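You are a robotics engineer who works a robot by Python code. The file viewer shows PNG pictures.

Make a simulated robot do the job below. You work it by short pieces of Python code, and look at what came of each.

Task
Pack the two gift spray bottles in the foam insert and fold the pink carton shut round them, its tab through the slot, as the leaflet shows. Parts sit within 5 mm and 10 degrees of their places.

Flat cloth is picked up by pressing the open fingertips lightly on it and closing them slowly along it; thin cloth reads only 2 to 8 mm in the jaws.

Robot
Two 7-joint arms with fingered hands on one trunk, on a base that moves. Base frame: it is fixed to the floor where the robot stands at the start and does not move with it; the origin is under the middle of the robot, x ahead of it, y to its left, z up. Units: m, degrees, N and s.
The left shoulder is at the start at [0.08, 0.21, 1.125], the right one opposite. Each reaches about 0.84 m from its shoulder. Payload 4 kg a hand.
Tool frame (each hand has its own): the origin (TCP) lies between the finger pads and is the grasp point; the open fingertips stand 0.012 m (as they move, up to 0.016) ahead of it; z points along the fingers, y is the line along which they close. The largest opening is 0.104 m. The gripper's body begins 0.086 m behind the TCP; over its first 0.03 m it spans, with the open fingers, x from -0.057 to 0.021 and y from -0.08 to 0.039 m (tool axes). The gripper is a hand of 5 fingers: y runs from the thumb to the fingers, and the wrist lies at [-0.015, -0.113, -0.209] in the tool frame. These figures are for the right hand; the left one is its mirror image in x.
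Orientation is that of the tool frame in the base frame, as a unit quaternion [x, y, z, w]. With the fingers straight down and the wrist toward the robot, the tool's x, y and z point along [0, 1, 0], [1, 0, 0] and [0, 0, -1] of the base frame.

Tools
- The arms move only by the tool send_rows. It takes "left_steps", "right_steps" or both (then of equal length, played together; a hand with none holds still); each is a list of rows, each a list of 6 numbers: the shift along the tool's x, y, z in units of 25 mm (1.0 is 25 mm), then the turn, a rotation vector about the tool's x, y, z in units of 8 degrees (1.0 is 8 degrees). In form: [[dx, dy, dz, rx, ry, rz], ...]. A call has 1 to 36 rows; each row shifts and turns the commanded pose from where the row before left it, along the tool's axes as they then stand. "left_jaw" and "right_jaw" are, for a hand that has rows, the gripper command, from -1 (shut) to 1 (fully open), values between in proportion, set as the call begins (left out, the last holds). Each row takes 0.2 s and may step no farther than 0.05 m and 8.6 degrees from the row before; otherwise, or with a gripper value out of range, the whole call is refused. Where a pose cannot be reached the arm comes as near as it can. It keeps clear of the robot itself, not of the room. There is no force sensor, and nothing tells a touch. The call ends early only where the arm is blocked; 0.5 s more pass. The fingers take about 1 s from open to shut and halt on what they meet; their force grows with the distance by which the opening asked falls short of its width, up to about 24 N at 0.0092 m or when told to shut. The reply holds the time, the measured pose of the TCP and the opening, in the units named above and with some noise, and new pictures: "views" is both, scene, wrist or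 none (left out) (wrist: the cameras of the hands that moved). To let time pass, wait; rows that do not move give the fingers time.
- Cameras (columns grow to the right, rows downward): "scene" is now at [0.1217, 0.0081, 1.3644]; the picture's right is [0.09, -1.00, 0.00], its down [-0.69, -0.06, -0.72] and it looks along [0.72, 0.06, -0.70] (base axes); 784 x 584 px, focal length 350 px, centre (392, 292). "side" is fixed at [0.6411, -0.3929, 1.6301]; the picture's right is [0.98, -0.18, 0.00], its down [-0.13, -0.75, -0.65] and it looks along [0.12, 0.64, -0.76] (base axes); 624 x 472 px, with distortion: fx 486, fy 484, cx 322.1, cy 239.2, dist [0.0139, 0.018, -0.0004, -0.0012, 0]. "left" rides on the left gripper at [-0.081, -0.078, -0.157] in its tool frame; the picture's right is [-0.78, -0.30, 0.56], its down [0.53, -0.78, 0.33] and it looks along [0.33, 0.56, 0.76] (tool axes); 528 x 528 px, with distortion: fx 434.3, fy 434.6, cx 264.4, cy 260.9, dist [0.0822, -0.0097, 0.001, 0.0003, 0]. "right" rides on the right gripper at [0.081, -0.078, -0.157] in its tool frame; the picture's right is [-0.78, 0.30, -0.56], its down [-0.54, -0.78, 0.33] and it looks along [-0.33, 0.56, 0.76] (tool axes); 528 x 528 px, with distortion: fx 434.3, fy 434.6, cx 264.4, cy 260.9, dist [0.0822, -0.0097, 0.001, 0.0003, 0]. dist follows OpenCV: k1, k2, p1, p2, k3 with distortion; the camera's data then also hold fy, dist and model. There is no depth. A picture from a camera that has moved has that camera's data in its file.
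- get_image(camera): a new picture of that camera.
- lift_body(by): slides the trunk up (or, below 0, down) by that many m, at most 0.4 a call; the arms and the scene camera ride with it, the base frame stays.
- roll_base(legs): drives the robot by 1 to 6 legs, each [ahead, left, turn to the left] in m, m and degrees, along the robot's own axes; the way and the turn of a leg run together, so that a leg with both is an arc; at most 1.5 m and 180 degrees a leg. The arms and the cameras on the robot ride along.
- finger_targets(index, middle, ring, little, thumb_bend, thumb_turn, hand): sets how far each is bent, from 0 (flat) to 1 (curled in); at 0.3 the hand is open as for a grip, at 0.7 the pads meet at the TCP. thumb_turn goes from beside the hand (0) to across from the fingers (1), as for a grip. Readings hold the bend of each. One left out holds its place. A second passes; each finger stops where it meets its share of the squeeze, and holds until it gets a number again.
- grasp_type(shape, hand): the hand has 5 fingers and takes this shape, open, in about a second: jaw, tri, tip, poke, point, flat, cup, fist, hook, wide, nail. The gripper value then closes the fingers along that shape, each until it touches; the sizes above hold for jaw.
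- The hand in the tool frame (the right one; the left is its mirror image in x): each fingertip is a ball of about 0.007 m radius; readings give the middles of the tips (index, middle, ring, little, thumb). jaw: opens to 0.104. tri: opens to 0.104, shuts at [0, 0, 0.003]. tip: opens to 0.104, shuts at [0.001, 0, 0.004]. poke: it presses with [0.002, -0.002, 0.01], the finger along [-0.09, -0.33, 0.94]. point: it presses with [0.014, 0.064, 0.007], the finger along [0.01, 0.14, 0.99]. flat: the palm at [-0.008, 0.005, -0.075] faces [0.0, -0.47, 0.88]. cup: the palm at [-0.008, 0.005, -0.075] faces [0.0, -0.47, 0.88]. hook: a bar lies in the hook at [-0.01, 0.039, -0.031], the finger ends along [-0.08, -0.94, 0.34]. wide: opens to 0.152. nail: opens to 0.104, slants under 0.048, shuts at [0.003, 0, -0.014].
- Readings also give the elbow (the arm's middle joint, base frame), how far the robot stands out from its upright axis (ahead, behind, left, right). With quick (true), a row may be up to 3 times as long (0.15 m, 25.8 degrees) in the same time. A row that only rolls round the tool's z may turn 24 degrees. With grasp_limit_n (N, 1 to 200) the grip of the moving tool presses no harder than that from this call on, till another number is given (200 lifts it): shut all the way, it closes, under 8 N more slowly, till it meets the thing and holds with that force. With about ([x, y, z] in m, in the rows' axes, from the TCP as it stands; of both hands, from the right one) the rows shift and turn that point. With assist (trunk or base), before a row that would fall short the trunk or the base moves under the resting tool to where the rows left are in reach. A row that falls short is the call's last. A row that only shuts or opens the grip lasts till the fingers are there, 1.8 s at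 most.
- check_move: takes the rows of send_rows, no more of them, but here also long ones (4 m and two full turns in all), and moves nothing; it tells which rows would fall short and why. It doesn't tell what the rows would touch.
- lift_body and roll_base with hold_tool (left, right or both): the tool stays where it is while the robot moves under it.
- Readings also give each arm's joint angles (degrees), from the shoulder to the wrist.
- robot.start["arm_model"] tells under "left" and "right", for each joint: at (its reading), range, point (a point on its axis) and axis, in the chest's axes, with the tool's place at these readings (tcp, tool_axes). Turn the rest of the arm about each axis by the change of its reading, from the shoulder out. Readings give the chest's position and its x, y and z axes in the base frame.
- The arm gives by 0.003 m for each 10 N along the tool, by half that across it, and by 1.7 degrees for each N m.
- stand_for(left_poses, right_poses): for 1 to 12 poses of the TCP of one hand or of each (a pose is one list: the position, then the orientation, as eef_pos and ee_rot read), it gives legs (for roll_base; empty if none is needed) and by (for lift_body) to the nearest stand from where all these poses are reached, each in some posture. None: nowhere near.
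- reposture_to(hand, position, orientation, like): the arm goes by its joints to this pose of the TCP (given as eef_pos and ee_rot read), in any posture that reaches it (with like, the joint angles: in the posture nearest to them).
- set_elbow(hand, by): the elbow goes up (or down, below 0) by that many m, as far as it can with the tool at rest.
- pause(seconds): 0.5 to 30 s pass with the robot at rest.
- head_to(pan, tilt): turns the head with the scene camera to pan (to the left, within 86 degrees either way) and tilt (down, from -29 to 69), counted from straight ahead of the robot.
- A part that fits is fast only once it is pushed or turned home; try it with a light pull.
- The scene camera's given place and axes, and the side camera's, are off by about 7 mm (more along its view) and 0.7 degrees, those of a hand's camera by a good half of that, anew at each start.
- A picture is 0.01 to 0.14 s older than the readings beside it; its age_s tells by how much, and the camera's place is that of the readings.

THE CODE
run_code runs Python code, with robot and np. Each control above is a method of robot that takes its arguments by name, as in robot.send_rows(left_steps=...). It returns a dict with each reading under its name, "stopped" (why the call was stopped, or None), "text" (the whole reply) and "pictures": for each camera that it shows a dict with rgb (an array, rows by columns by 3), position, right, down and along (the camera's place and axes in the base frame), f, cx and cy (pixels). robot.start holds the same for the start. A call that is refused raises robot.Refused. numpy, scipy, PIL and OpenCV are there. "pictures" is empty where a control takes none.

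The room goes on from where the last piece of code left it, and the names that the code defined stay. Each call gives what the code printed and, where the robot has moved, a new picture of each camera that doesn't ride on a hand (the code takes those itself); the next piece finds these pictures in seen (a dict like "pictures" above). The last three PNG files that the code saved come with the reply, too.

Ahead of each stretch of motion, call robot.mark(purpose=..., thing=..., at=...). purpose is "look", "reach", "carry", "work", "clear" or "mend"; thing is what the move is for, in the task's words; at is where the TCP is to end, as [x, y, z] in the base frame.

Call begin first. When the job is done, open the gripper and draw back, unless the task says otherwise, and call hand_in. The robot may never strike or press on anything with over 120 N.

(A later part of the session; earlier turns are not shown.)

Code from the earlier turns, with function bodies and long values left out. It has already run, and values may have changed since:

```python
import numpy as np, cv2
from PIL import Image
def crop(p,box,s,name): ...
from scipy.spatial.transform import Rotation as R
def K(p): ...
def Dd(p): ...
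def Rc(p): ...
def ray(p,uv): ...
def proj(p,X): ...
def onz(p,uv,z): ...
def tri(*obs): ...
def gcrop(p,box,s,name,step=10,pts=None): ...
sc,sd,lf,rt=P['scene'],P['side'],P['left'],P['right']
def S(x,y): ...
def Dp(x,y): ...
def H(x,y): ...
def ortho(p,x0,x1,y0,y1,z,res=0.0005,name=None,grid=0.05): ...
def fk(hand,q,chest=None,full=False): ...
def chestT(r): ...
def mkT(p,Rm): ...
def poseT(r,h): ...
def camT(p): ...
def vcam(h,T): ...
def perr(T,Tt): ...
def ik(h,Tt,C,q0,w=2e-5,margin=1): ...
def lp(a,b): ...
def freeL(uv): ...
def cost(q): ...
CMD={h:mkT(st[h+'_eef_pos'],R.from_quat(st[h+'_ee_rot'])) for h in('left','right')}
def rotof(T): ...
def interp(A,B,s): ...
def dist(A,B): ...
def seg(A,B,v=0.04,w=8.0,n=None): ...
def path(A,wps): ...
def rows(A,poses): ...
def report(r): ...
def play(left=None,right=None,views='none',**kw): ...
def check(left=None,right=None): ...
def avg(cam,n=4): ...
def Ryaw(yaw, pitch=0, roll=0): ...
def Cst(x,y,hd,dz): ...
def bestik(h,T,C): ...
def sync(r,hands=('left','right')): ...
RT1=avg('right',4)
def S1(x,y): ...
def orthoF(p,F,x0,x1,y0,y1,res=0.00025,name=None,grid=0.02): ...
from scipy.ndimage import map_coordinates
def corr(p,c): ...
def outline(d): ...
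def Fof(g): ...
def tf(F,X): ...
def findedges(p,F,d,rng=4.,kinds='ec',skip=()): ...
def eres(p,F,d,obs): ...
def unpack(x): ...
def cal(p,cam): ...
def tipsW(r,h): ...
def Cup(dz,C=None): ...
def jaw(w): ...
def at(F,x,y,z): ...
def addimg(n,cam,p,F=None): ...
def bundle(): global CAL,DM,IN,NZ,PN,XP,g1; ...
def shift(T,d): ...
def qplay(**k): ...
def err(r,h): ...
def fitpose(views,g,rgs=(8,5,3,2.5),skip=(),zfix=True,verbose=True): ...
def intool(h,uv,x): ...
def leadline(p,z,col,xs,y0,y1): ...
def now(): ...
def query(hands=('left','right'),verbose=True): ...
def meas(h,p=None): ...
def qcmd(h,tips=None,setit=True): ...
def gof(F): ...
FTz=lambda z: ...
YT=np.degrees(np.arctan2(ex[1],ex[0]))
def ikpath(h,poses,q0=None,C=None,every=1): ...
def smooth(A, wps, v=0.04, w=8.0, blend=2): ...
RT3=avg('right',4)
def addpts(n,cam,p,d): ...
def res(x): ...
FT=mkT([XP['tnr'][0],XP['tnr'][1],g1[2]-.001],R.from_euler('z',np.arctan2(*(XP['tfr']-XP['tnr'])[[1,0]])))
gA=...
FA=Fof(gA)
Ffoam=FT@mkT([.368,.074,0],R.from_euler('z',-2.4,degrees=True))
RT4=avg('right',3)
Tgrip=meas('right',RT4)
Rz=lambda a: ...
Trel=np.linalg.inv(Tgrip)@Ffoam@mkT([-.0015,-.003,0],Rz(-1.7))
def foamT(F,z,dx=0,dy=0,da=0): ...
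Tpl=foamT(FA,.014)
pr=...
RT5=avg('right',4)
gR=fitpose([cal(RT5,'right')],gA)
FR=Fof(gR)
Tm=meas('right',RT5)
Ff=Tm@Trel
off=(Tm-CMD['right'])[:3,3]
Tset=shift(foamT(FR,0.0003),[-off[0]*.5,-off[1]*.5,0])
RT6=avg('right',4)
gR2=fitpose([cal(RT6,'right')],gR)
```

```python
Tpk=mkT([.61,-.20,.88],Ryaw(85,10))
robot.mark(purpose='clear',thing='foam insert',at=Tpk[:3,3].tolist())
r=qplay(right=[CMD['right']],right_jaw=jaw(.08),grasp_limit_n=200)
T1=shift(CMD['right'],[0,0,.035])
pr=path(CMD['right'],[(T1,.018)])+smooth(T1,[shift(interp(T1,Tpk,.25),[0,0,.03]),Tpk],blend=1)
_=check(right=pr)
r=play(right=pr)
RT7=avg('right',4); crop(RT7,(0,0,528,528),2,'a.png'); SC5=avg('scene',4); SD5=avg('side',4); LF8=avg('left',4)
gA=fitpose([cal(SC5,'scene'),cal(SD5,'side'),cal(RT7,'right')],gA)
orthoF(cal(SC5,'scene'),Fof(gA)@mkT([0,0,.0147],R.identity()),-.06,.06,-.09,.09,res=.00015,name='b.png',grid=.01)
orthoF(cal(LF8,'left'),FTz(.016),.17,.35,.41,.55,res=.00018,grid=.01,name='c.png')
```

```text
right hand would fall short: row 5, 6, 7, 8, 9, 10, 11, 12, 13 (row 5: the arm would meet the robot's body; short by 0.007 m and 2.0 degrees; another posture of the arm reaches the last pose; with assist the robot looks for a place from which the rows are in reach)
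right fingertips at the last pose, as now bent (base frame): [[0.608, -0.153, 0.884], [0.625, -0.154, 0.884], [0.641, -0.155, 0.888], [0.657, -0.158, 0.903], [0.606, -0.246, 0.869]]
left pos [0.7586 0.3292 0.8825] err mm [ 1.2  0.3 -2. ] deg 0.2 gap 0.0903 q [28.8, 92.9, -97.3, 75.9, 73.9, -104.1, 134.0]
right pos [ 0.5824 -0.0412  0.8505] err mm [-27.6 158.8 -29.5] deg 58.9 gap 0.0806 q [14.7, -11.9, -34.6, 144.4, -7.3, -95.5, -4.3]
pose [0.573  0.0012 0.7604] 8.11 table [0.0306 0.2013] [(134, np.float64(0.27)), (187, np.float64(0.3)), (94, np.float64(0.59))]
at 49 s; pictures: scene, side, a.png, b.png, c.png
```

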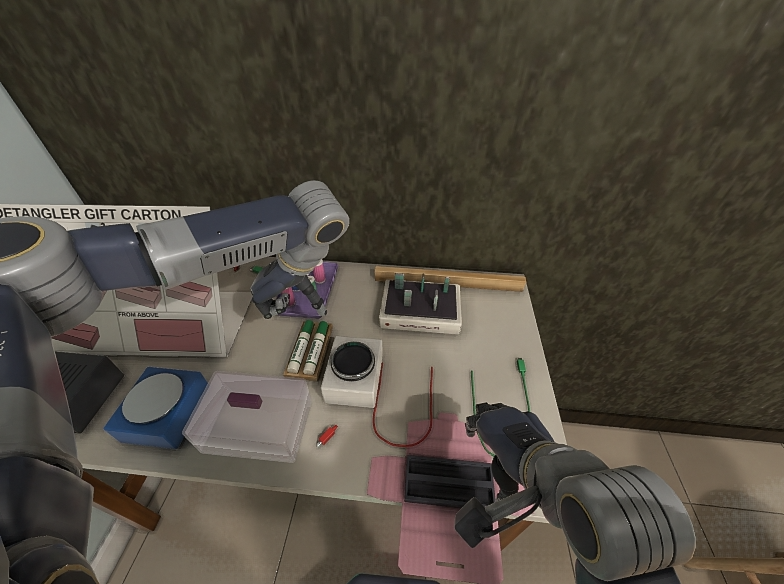

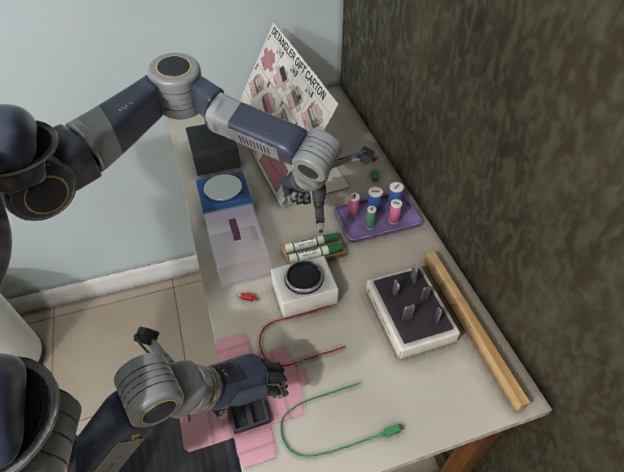

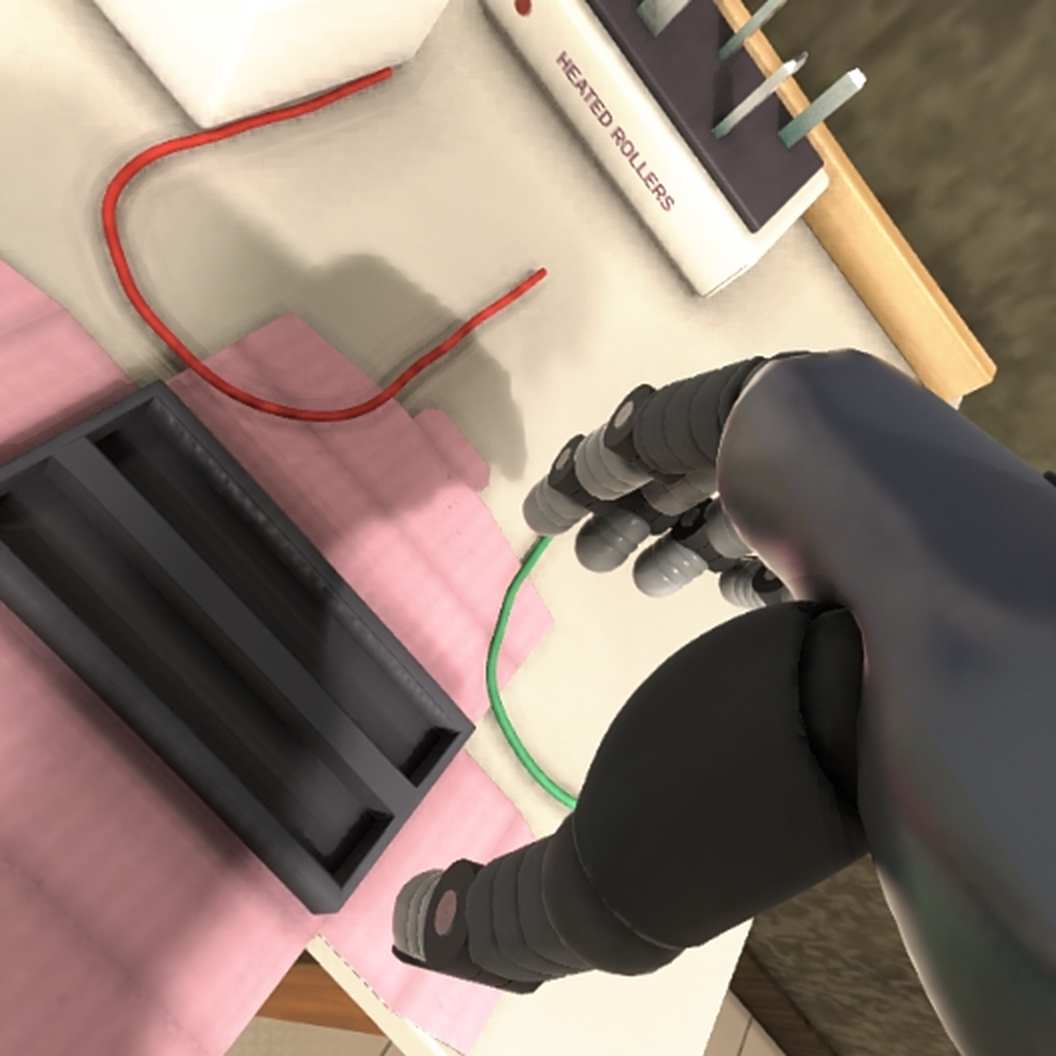

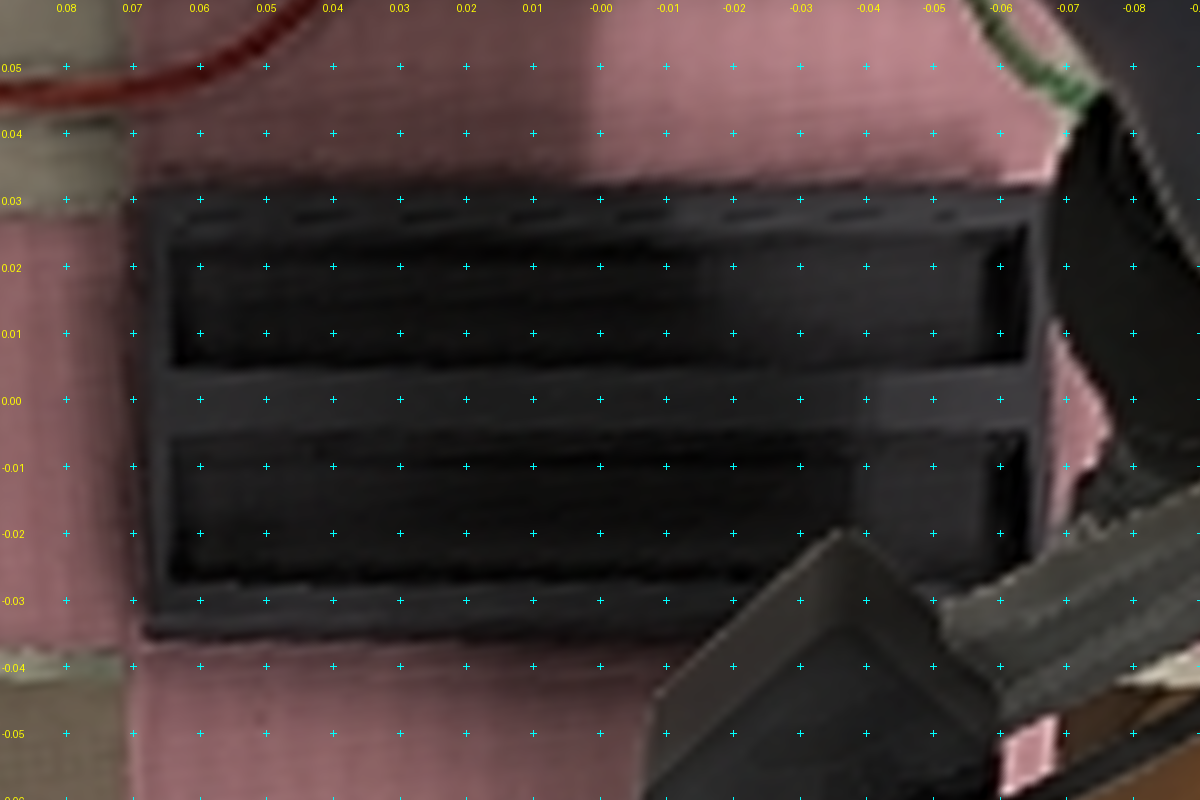

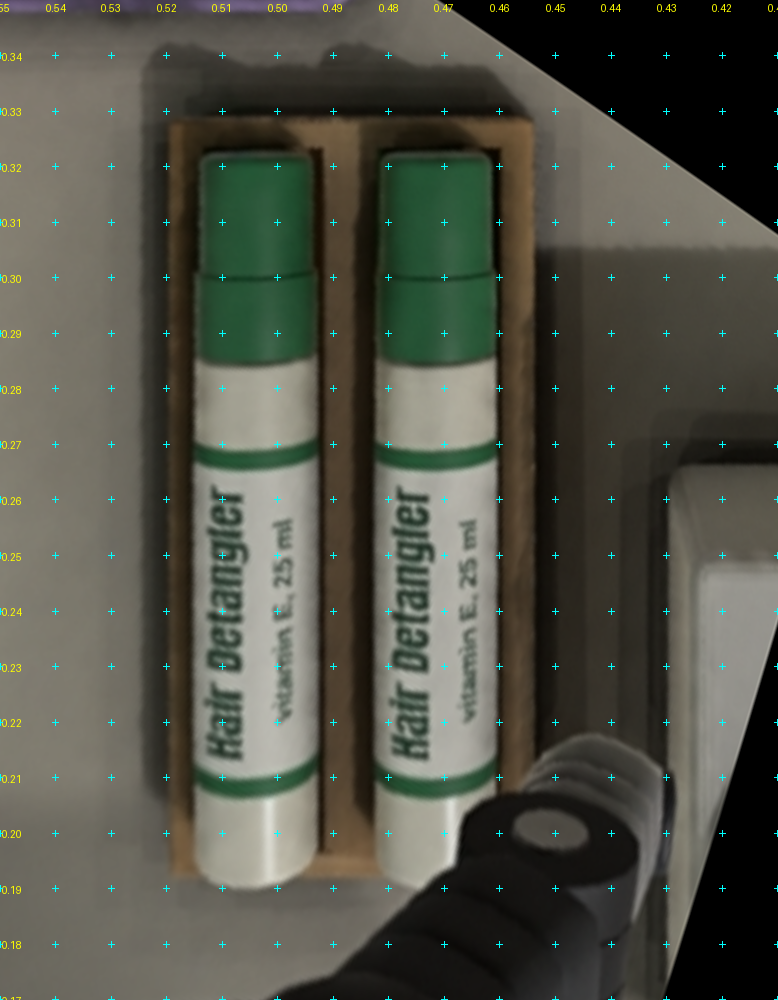

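```python
print(r['text'][:400])
Q=query(); 
for h in Q: CMD[h]=Q[h][0]
def okay(left=None,right=None,show=False):
    n=max(len(left or []),len(right or [])); a={}
    for h,pp in(('left',left),('right',right)):
        if pp:
            pp=list(pp)+[pp[-1]]*(n-len(pp))
            if n>36: pp=[pp[int(round(i))] for i in np.linspace(0,n-1,36)]
            a[h+'_steps']=rows(CMD[h],pp)
    t=robot.check_move(**a)['text']; good=t.startswith('every row is in reach')
    if show or not good: print('\n'.join(l for l in t.split('\n') if 'fingertips' not in l))
    return good
def go(left=None,right=None,**kw):
    assert okay(left,right),'not in reach'
    return play(left=left,right=right,**kw)
for mid,end in(([.66,-.09,.87,45,5],[.66,-.20,.87,85,10]),([.64,-.08,.86,55,5],[.63,-.20,.87,90,10]),([.68,-.06,.86,40,0],[.68,-.20,.87,85,10])):
    mk=lambda a:mkT(a[:3],Ryaw(*a[3:]))
    pr=smooth(CMD['right'],[mk(mid),mk(end)],blend=1); print(mid,okay(right=pr,show=True),ikpath('right',pr))
```

```text
t: 49.0
left_eef_pos: [0.7586, 0.3292, 0.8825]
left_ee_rot: [-0.068, 0.995, -0.07, 0.006]
left_finger_gap: 0.0903
left_shape: nail
left_bend: [0.33, 0.93, 0.95, 0.96, 0.36, 0.98]
left_fingertips: [[-0.0005, 0.0538, 0.0035], [0.0086, -0.0044, -0.0468], [0.0249, -0.0074, -0.0544], [0.036, -0.0083, -0.0619], [0.0004, -0.0554, 0.0022]]
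left_joint angles: [28.8, 92.9, -97.3, 75.9, 73.9, -104.1, 134.0]

left true cmd - my cmd mm [ 0.1 -1.  -0.6] deg [ 0.   -0.02  0.04] rms 0.25
right true cmd - my cmd mm [-27.7 158.  -30.1] deg [ 8.2  -6.95 58.06] rms 0.24
every row is in reach
[0.66, -0.09, 0.87, 45, 5] True (array([  75.,   36.,  -46.,  102.,   84., -114.,  -65.]), array([0., 0.]), array([ 0.4245, -0.3292,  0.8732]))
every row is in reach
[0.64, -0.08, 0.86, 55, 5] True (array([  83.,   37.,  -55.,  105.,   89., -114.,  -67.]), array([0., 0.]), array([ 0.4016, -0.3455,  0.8799]))
every row is in reach
[0.68, -0.06, 0.86, 40, 0] True (array([  69.,   37.,  -41.,   98.,   81., -114.,  -66.]), array([0., 0.]), array([ 0.4428, -0.3257,  0.8758]))
at 49 s; pictures: scene, side
```

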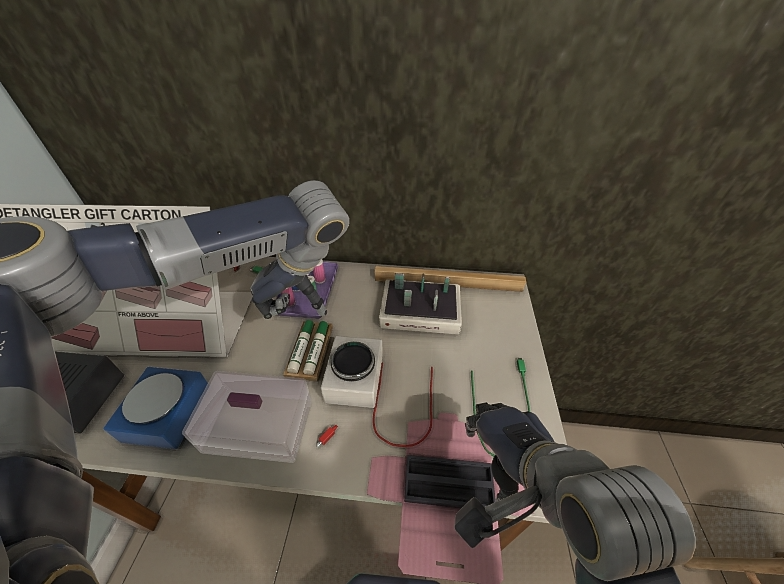

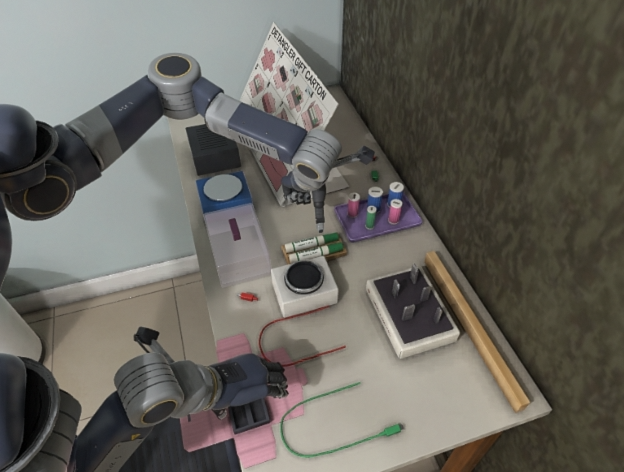

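```python
FTi=np.linalg.inv(FT)
ims=[orthoF(cal(p,c),FTz(.016),.17,.35,.43,.54,res=.0002,grid=.01) for p,c in((lf,'left'),(SC5,'scene'),(SD5,'side'))]
Image.fromarray(np.hstack([np.array(a) for a in ims])).save('a.png')
for n,p,c in(('LF8',LF8,'left'),('lf',lf,'left'),('SC5',SC5,'scene'),('SD5',SD5,'side')): print(n,tf(FTi,cal(p,c)['position']))
print('tray FR top',tf(FTi,tri((cal(LF8,'left'),H(1014,746)),(cal(lf,'left'),H(553,250)))[0]))
def silh(p,x,y0,y1,z=.016):
    ys=np.arange(y0,y1,.0001); uv=proj(p,tf(FT,np.c_[np.full(len(ys),x),ys,np.full(len(ys),z)]))
    v=map_coordinates(p['rgb'][...,2].astype(float),[uv[:,1],uv[:,0]],order=1); th=(np.percentile(v,85)*.45+np.percentile(v,10)*.55)
    return (ys[np.where(np.diff((v>th).astype(int))!=0)[0]]*1000).round(1)
for n,p,c in(('LF8',LF8,'left'),('lf',lf,'left'),('SC5',SC5,'scene'),('SD5',SD5,'side')): print(n,[silh(cal(p,c),x,.455,.523) for x in((.205,.282) if n!='LF8' else (.215,.277))])
```

```text
LF8 [[0.339  0.4473 0.2858]]
lf [[-0.1073  0.435   0.3773]]
SC5 [[-0.1607  0.2745  0.6062]]
SD5 [[ 0.0459 -0.2014  0.8726]]
tray FR top [[0.328  0.4556 0.0085]]
LF8 [array([461. , 476.1, 479.3, 482. , 493.4, 509.2, 512.6, 514.8]), array([460.8, 482. , 493.4, 514.7])]
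lf [array([462.8, 482.8, 494.7, 516.1]), array([461.9, 480. , 480.2, 483.9, 494.4, 516.6])]
SC5 [array([462. , 483.3, 493.9, 515.9]), array([462.3, 482.8, 493.9, 516.5])]
SD5 [array([464.8, 486.9, 496.1]), array([462.1, 486.9, 497.5])]
at 49 s; pictures: a.png
```

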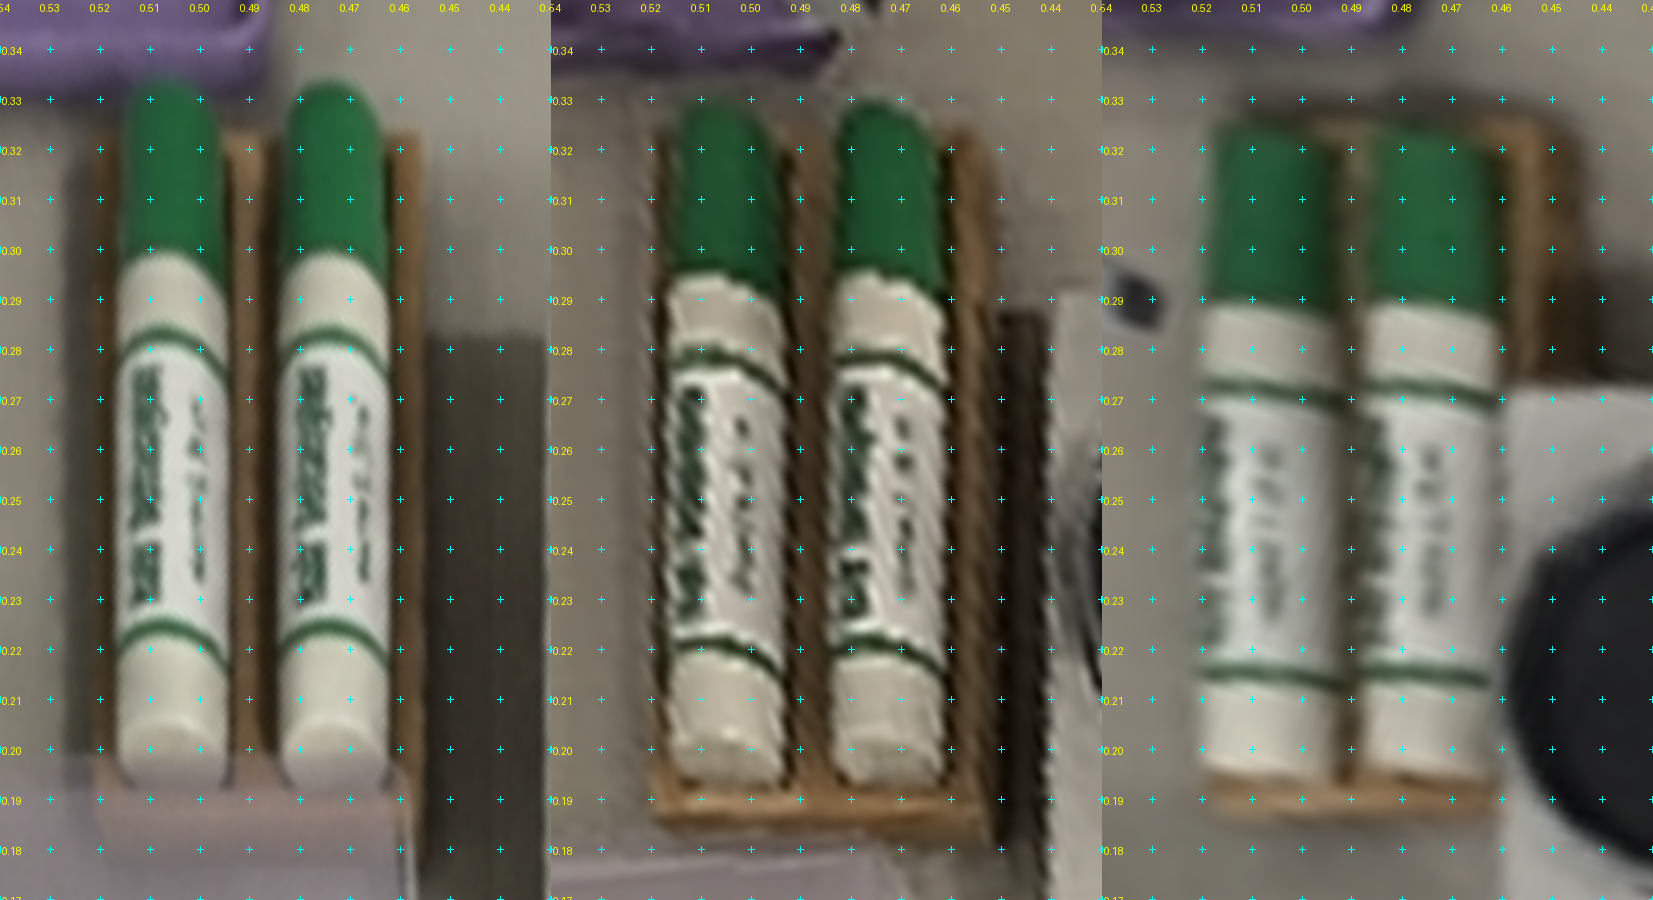

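```python
def Ttip(p,Rm,tip): return mkT(np.array(p)-Rm.apply(tip),Rm)
Rb=Ryaw(YT+90,-13); THB=np.array([0,-.0218,.0033])
Tb=Ttip(at(FT,.258,.4880,.0280),Rb,THB); Tbh=shift(Tb,[0,0,.022])
robot.mark(purpose='reach',thing='first spray bottle',at=Tb[:3,3].tolist())
r=robot.grasp_type(shape='tri',hand='left')
pr=smooth(CMD['right'],[mkT([.64,-.08,.86],Ryaw(55,5)),mkT([.63,-.20,.87],Ryaw(90,10))],blend=1)
pl=seg(CMD['left'],Tbh,n=len(pr))
r=go(left=pl,right=pr,left_jaw=jaw(.028))
print(r['left_fingertips'],r['left_bend']); print(tf(FTi,tipsW(r,'left')))
LF9=avg('left',4); gcrop(LF9,(0,0,528,528),2,'a.png',step=0,pts=proj(cal(LF9,'left'),tipsW(r,'left')))
orthoF(cal(LF9,'left'),FTz(.0155),.17,.35,.43,.55,res=.00018,grid=.01,name='b.png')
RT7=avg('right',4); crop(RT7,(0,0,528,528),2,'c.png')
```

```text
left pos [0.7569 0.3385 0.809 ] err mm [0.9 0.4 1.3] deg 0.4 gap 0.0291 q [31.9, 85.2, -101.8, 74.0, 70.8, -93.7, 132.8]
right pos [ 0.6291 -0.2002  0.8721] err mm [-0.9 -0.2  2.1] deg 0.3 gap 0.0806 q [82.8, 36.4, -53.4, 105.8, 89.0, -115.4, -66.3]
[[-0.009, 0.0208, 0.0034], [0.0081, 0.0212, 0.0041], [0.0249, -0.0074, -0.0544], [0.037, -0.0084, -0.062], [0.0001, -0.0225, 0.0024]] [0.59, 0.59, 0.95, 0.96, 0.59, 1.0]
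[[0.2679 0.5298 0.0417]
 [0.2508 0.5301 0.0409]
 [0.2342 0.5151 0.1044]
 [0.2221 0.5159 0.112 ]
 [0.2588 0.4878 0.0522]]
at 53 s; pictures: scene, side, a.png, b.png, c.png
```

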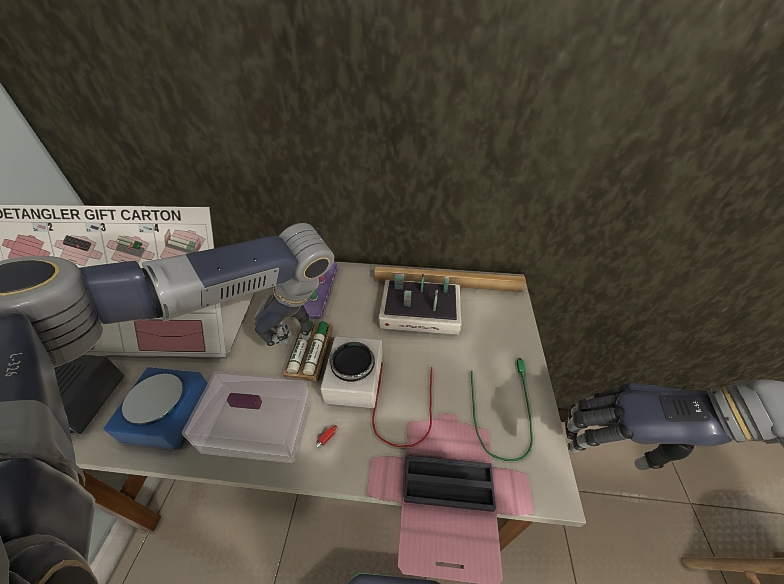

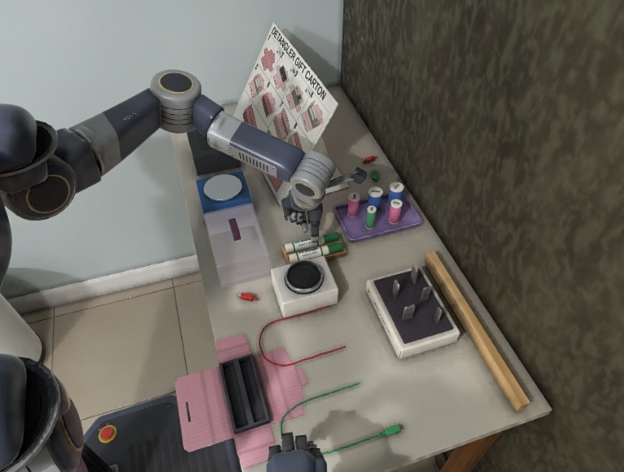

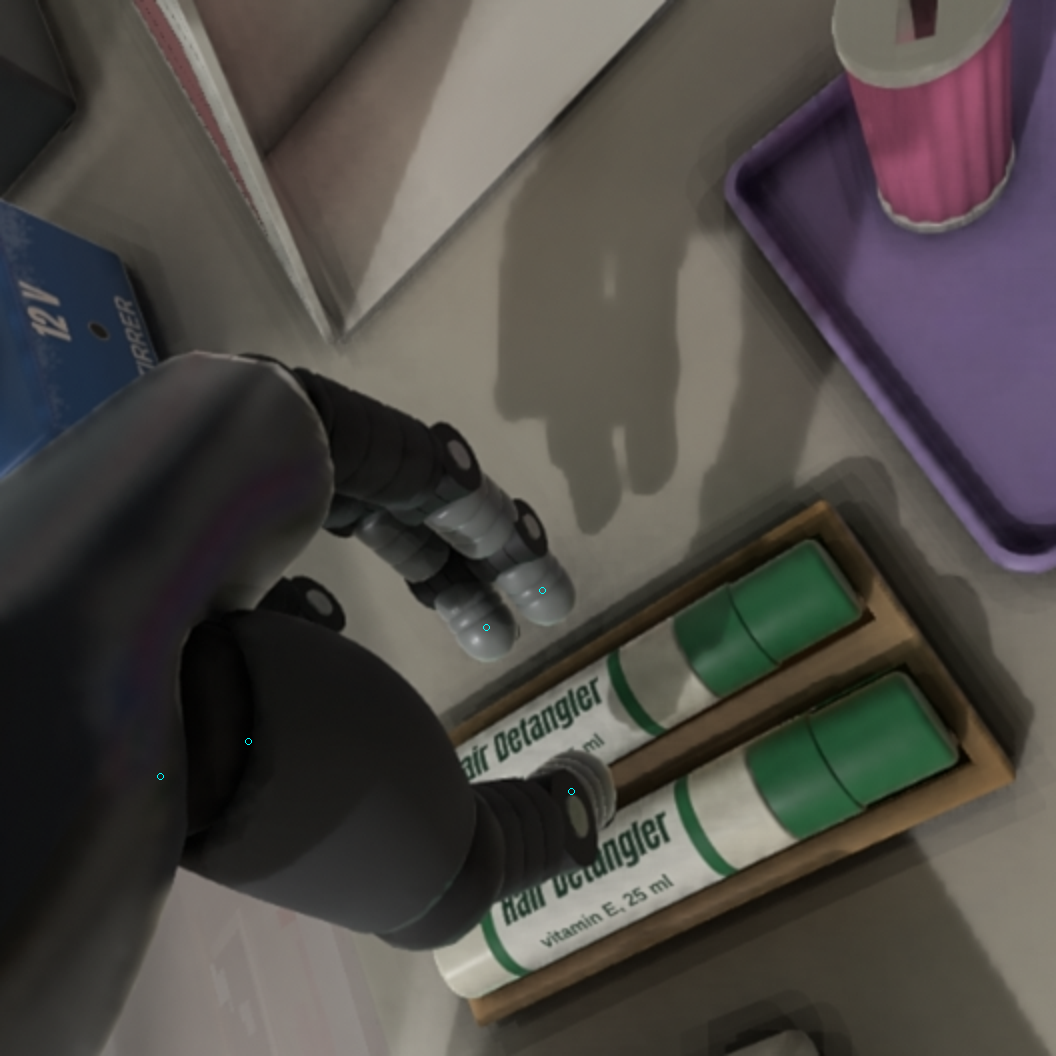

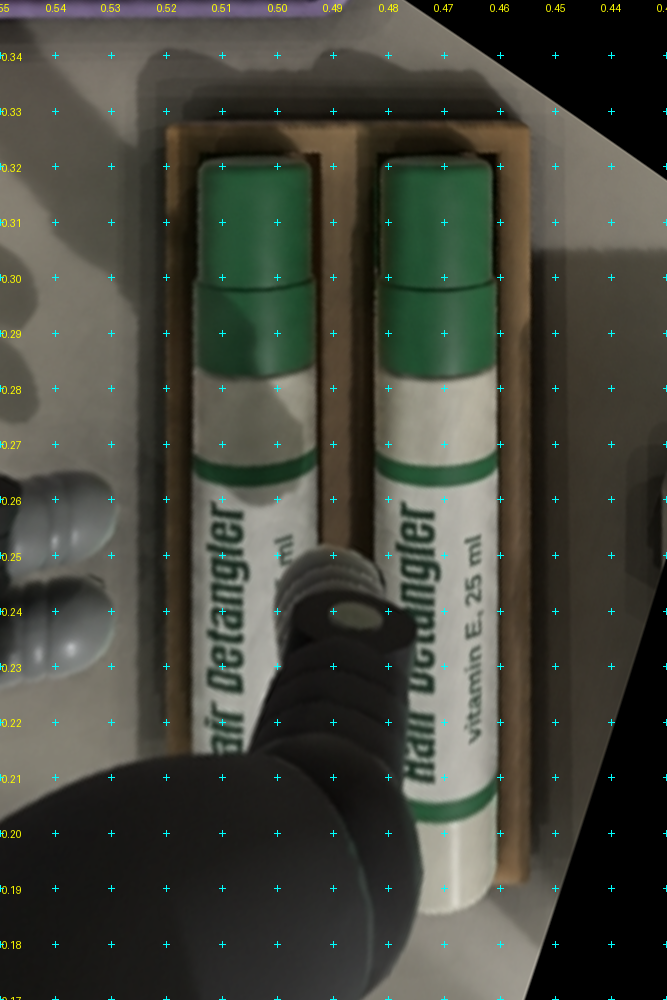

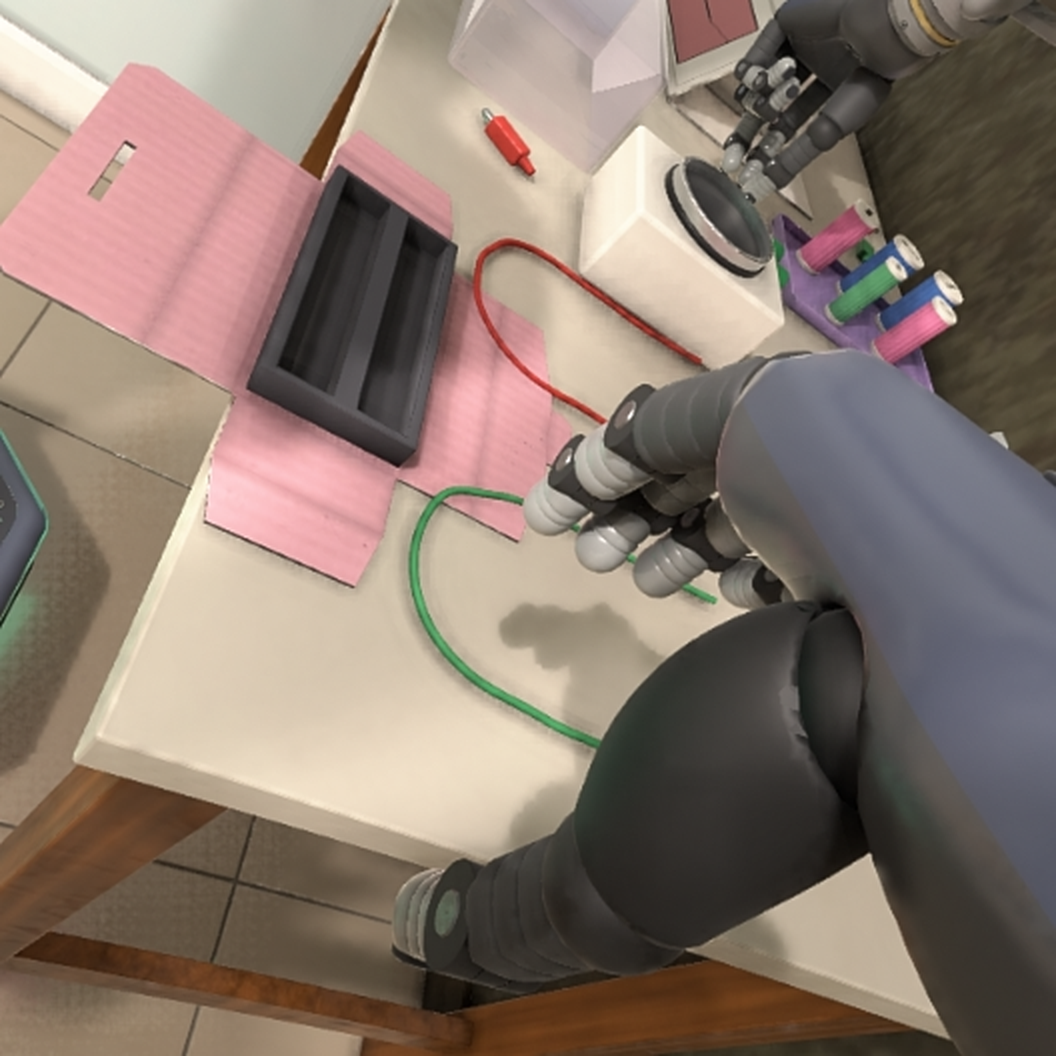

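```python
Tb2=shift(Tb,[0,0,-.0018])
r=go(left=path(CMD['left'],[(shift(Tb2,[0,0,.006]),.01),(Tb2,.003)])); print(tf(FTi,tipsW(r,'left'))[[0,1,4]])
r=play(left=[Tb2],left_jaw=-1,grasp_limit_n=7); print(r['left_fingertips'],tf(FTi,tipsW(r,'left'))[[0,1,4]])
LFa=avg('left',4); crop(LFa,(0,0,528,528),2,'a.png')
orthoF(cal(LFa,'left'),FTz(.0155),.17,.35,.43,.55,res=.00018,grid=.01,name='b.png')
```

```text
left pos [0.7565 0.3379 0.7836] err mm [ 0.5 -0.2 -0.3] deg 0.4 gap 0.0289 q [31.4, 82.3, -103.1, 72.6, 68.6, -91.6, 133.2]
right pos [ 0.6291 -0.2003  0.8721] err mm [-0.9 -0.3  2.1] deg 0.3 gap 0.0806 q [82.8, 36.4, -53.4, 105.8, 89.0, -115.4, -66.3]
[[0.2675 0.5292 0.0163]
 [0.2504 0.5295 0.0155]
 [0.2583 0.4873 0.0268]]
left pos [0.7562 0.3387 0.7862] err mm [0.2 0.6 2.3] deg 0.4 gap 0.0204 q [31.4, 82.6, -103.0, 72.6, 68.6, -91.8, 133.2]
right pos [ 0.6289 -0.2005  0.8721] err mm [-1.1 -0.5  2.1] deg 0.3 gap 0.0806 q [82.8, 36.4, -53.4, 105.8, 89.0, -115.4, -66.3]
[[-0.008, 0.0146, 0.0044], [0.0089, 0.0165, 0.0035], [0.0248, -0.0052, -0.0648], [0.0372, -0.0064, -0.0695], [0.0, -0.0171, 0.0035]] [[0.2663 0.5238 0.0193]
 [0.2494 0.5259 0.0198]
 [0.2582 0.4931 0.0271]]
at 59 s; pictures: scene, side, a.png, b.png
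```

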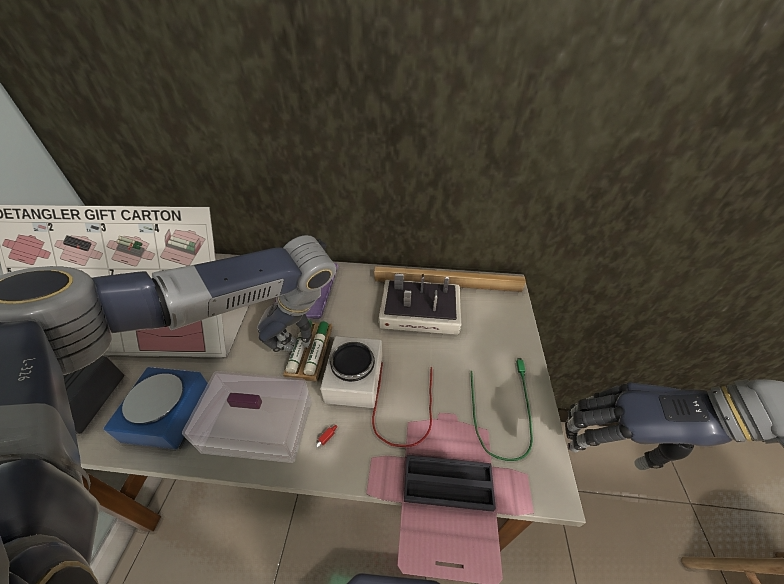

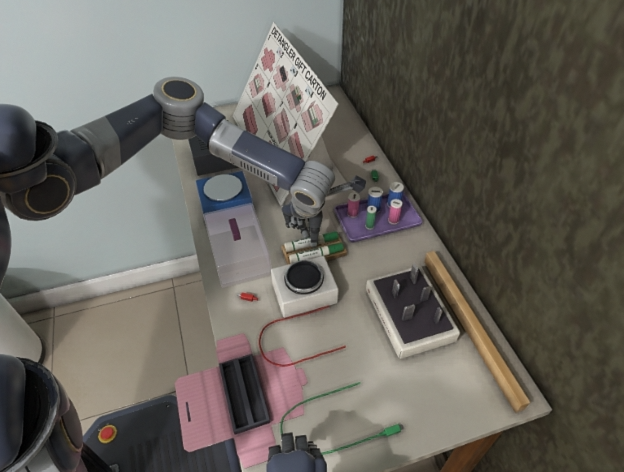

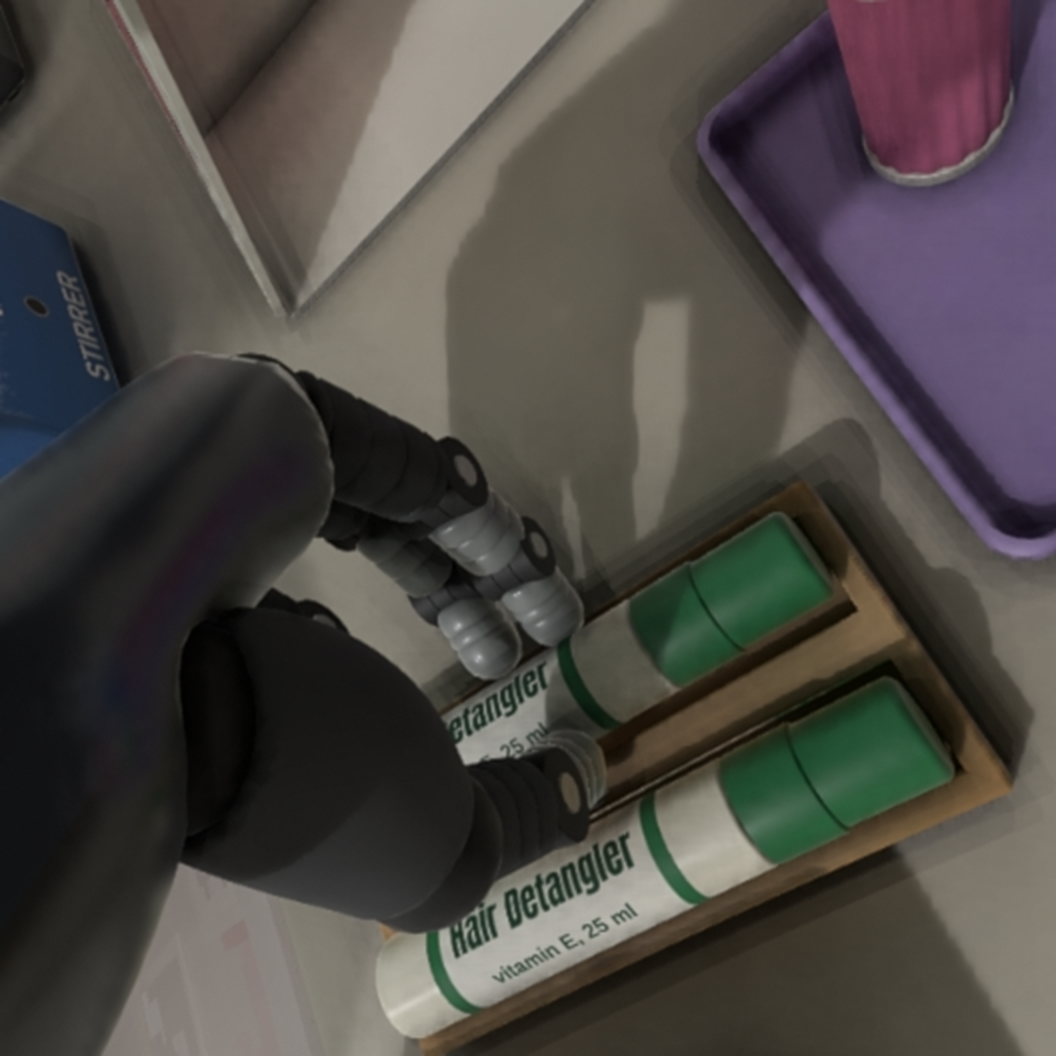

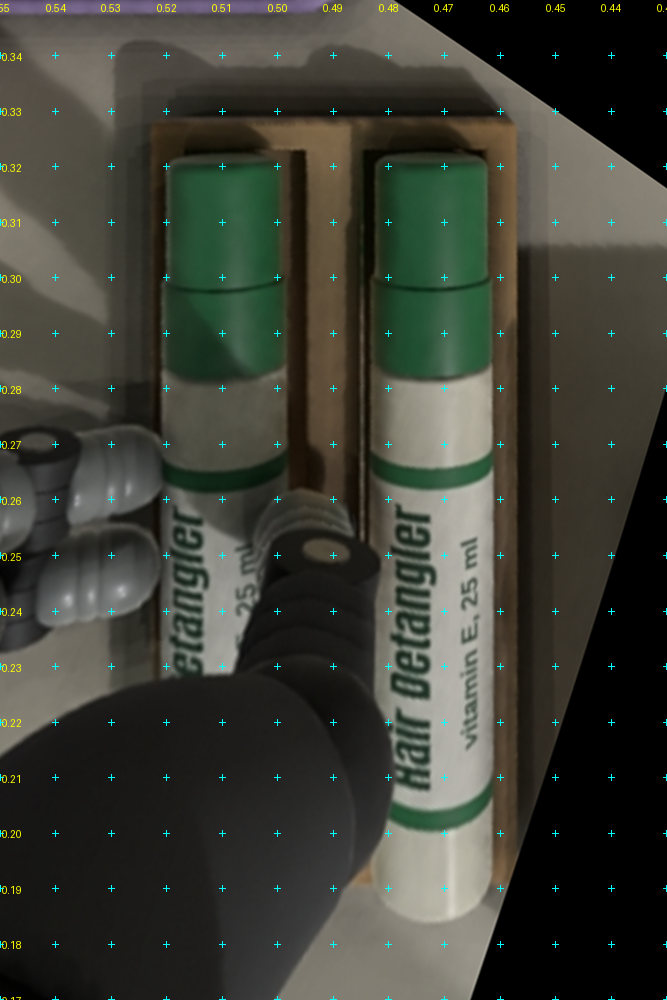

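```python
robot.mark(purpose='carry',thing='first spray bottle',at=at(Fof(gA),-.016,0,.022).tolist())
T1=shift(CMD['left'],[0,0,.075])
r=go(left=path(CMD['left'],[(shift(CMD['left'],[0,0,.016]),.008),(T1,.03)])); print(r['left_fingertips'])
LFb=avg('left',4); crop(LFb,(0,0,528,528),2,'a.png')
SC6=avg('scene',4); SD6=avg('side',4); RT8=avg('right',4)
crop(SD6,(250,170,380,290),7,'b.png'); crop(RT8,(300,0,480,150),6,'c.png')
```

```text
left pos [0.7559 0.3375 0.8596] err mm [-0.1 -0.6  0.7] deg 0.4 gap 0.0161 q [32.9, 90.3, -97.2, 76.3, 74.1, -99.3, 131.5]
right pos [ 0.6293 -0.2002  0.8721] err mm [-0.7 -0.2  2.1] deg 0.3 gap 0.0806 q [82.6, 36.7, -53.2, 105.9, 89.3, -115.5, -65.9]
[[-0.008, 0.0146, 0.0044], [0.0085, 0.0155, 0.0037], [0.0248, -0.0052, -0.0648], [0.0372, -0.0064, -0.0695], [-0.0001, -0.0155, 0.0031]]
at 61 s; pictures: scene, side, a.png, b.png, c.png
```

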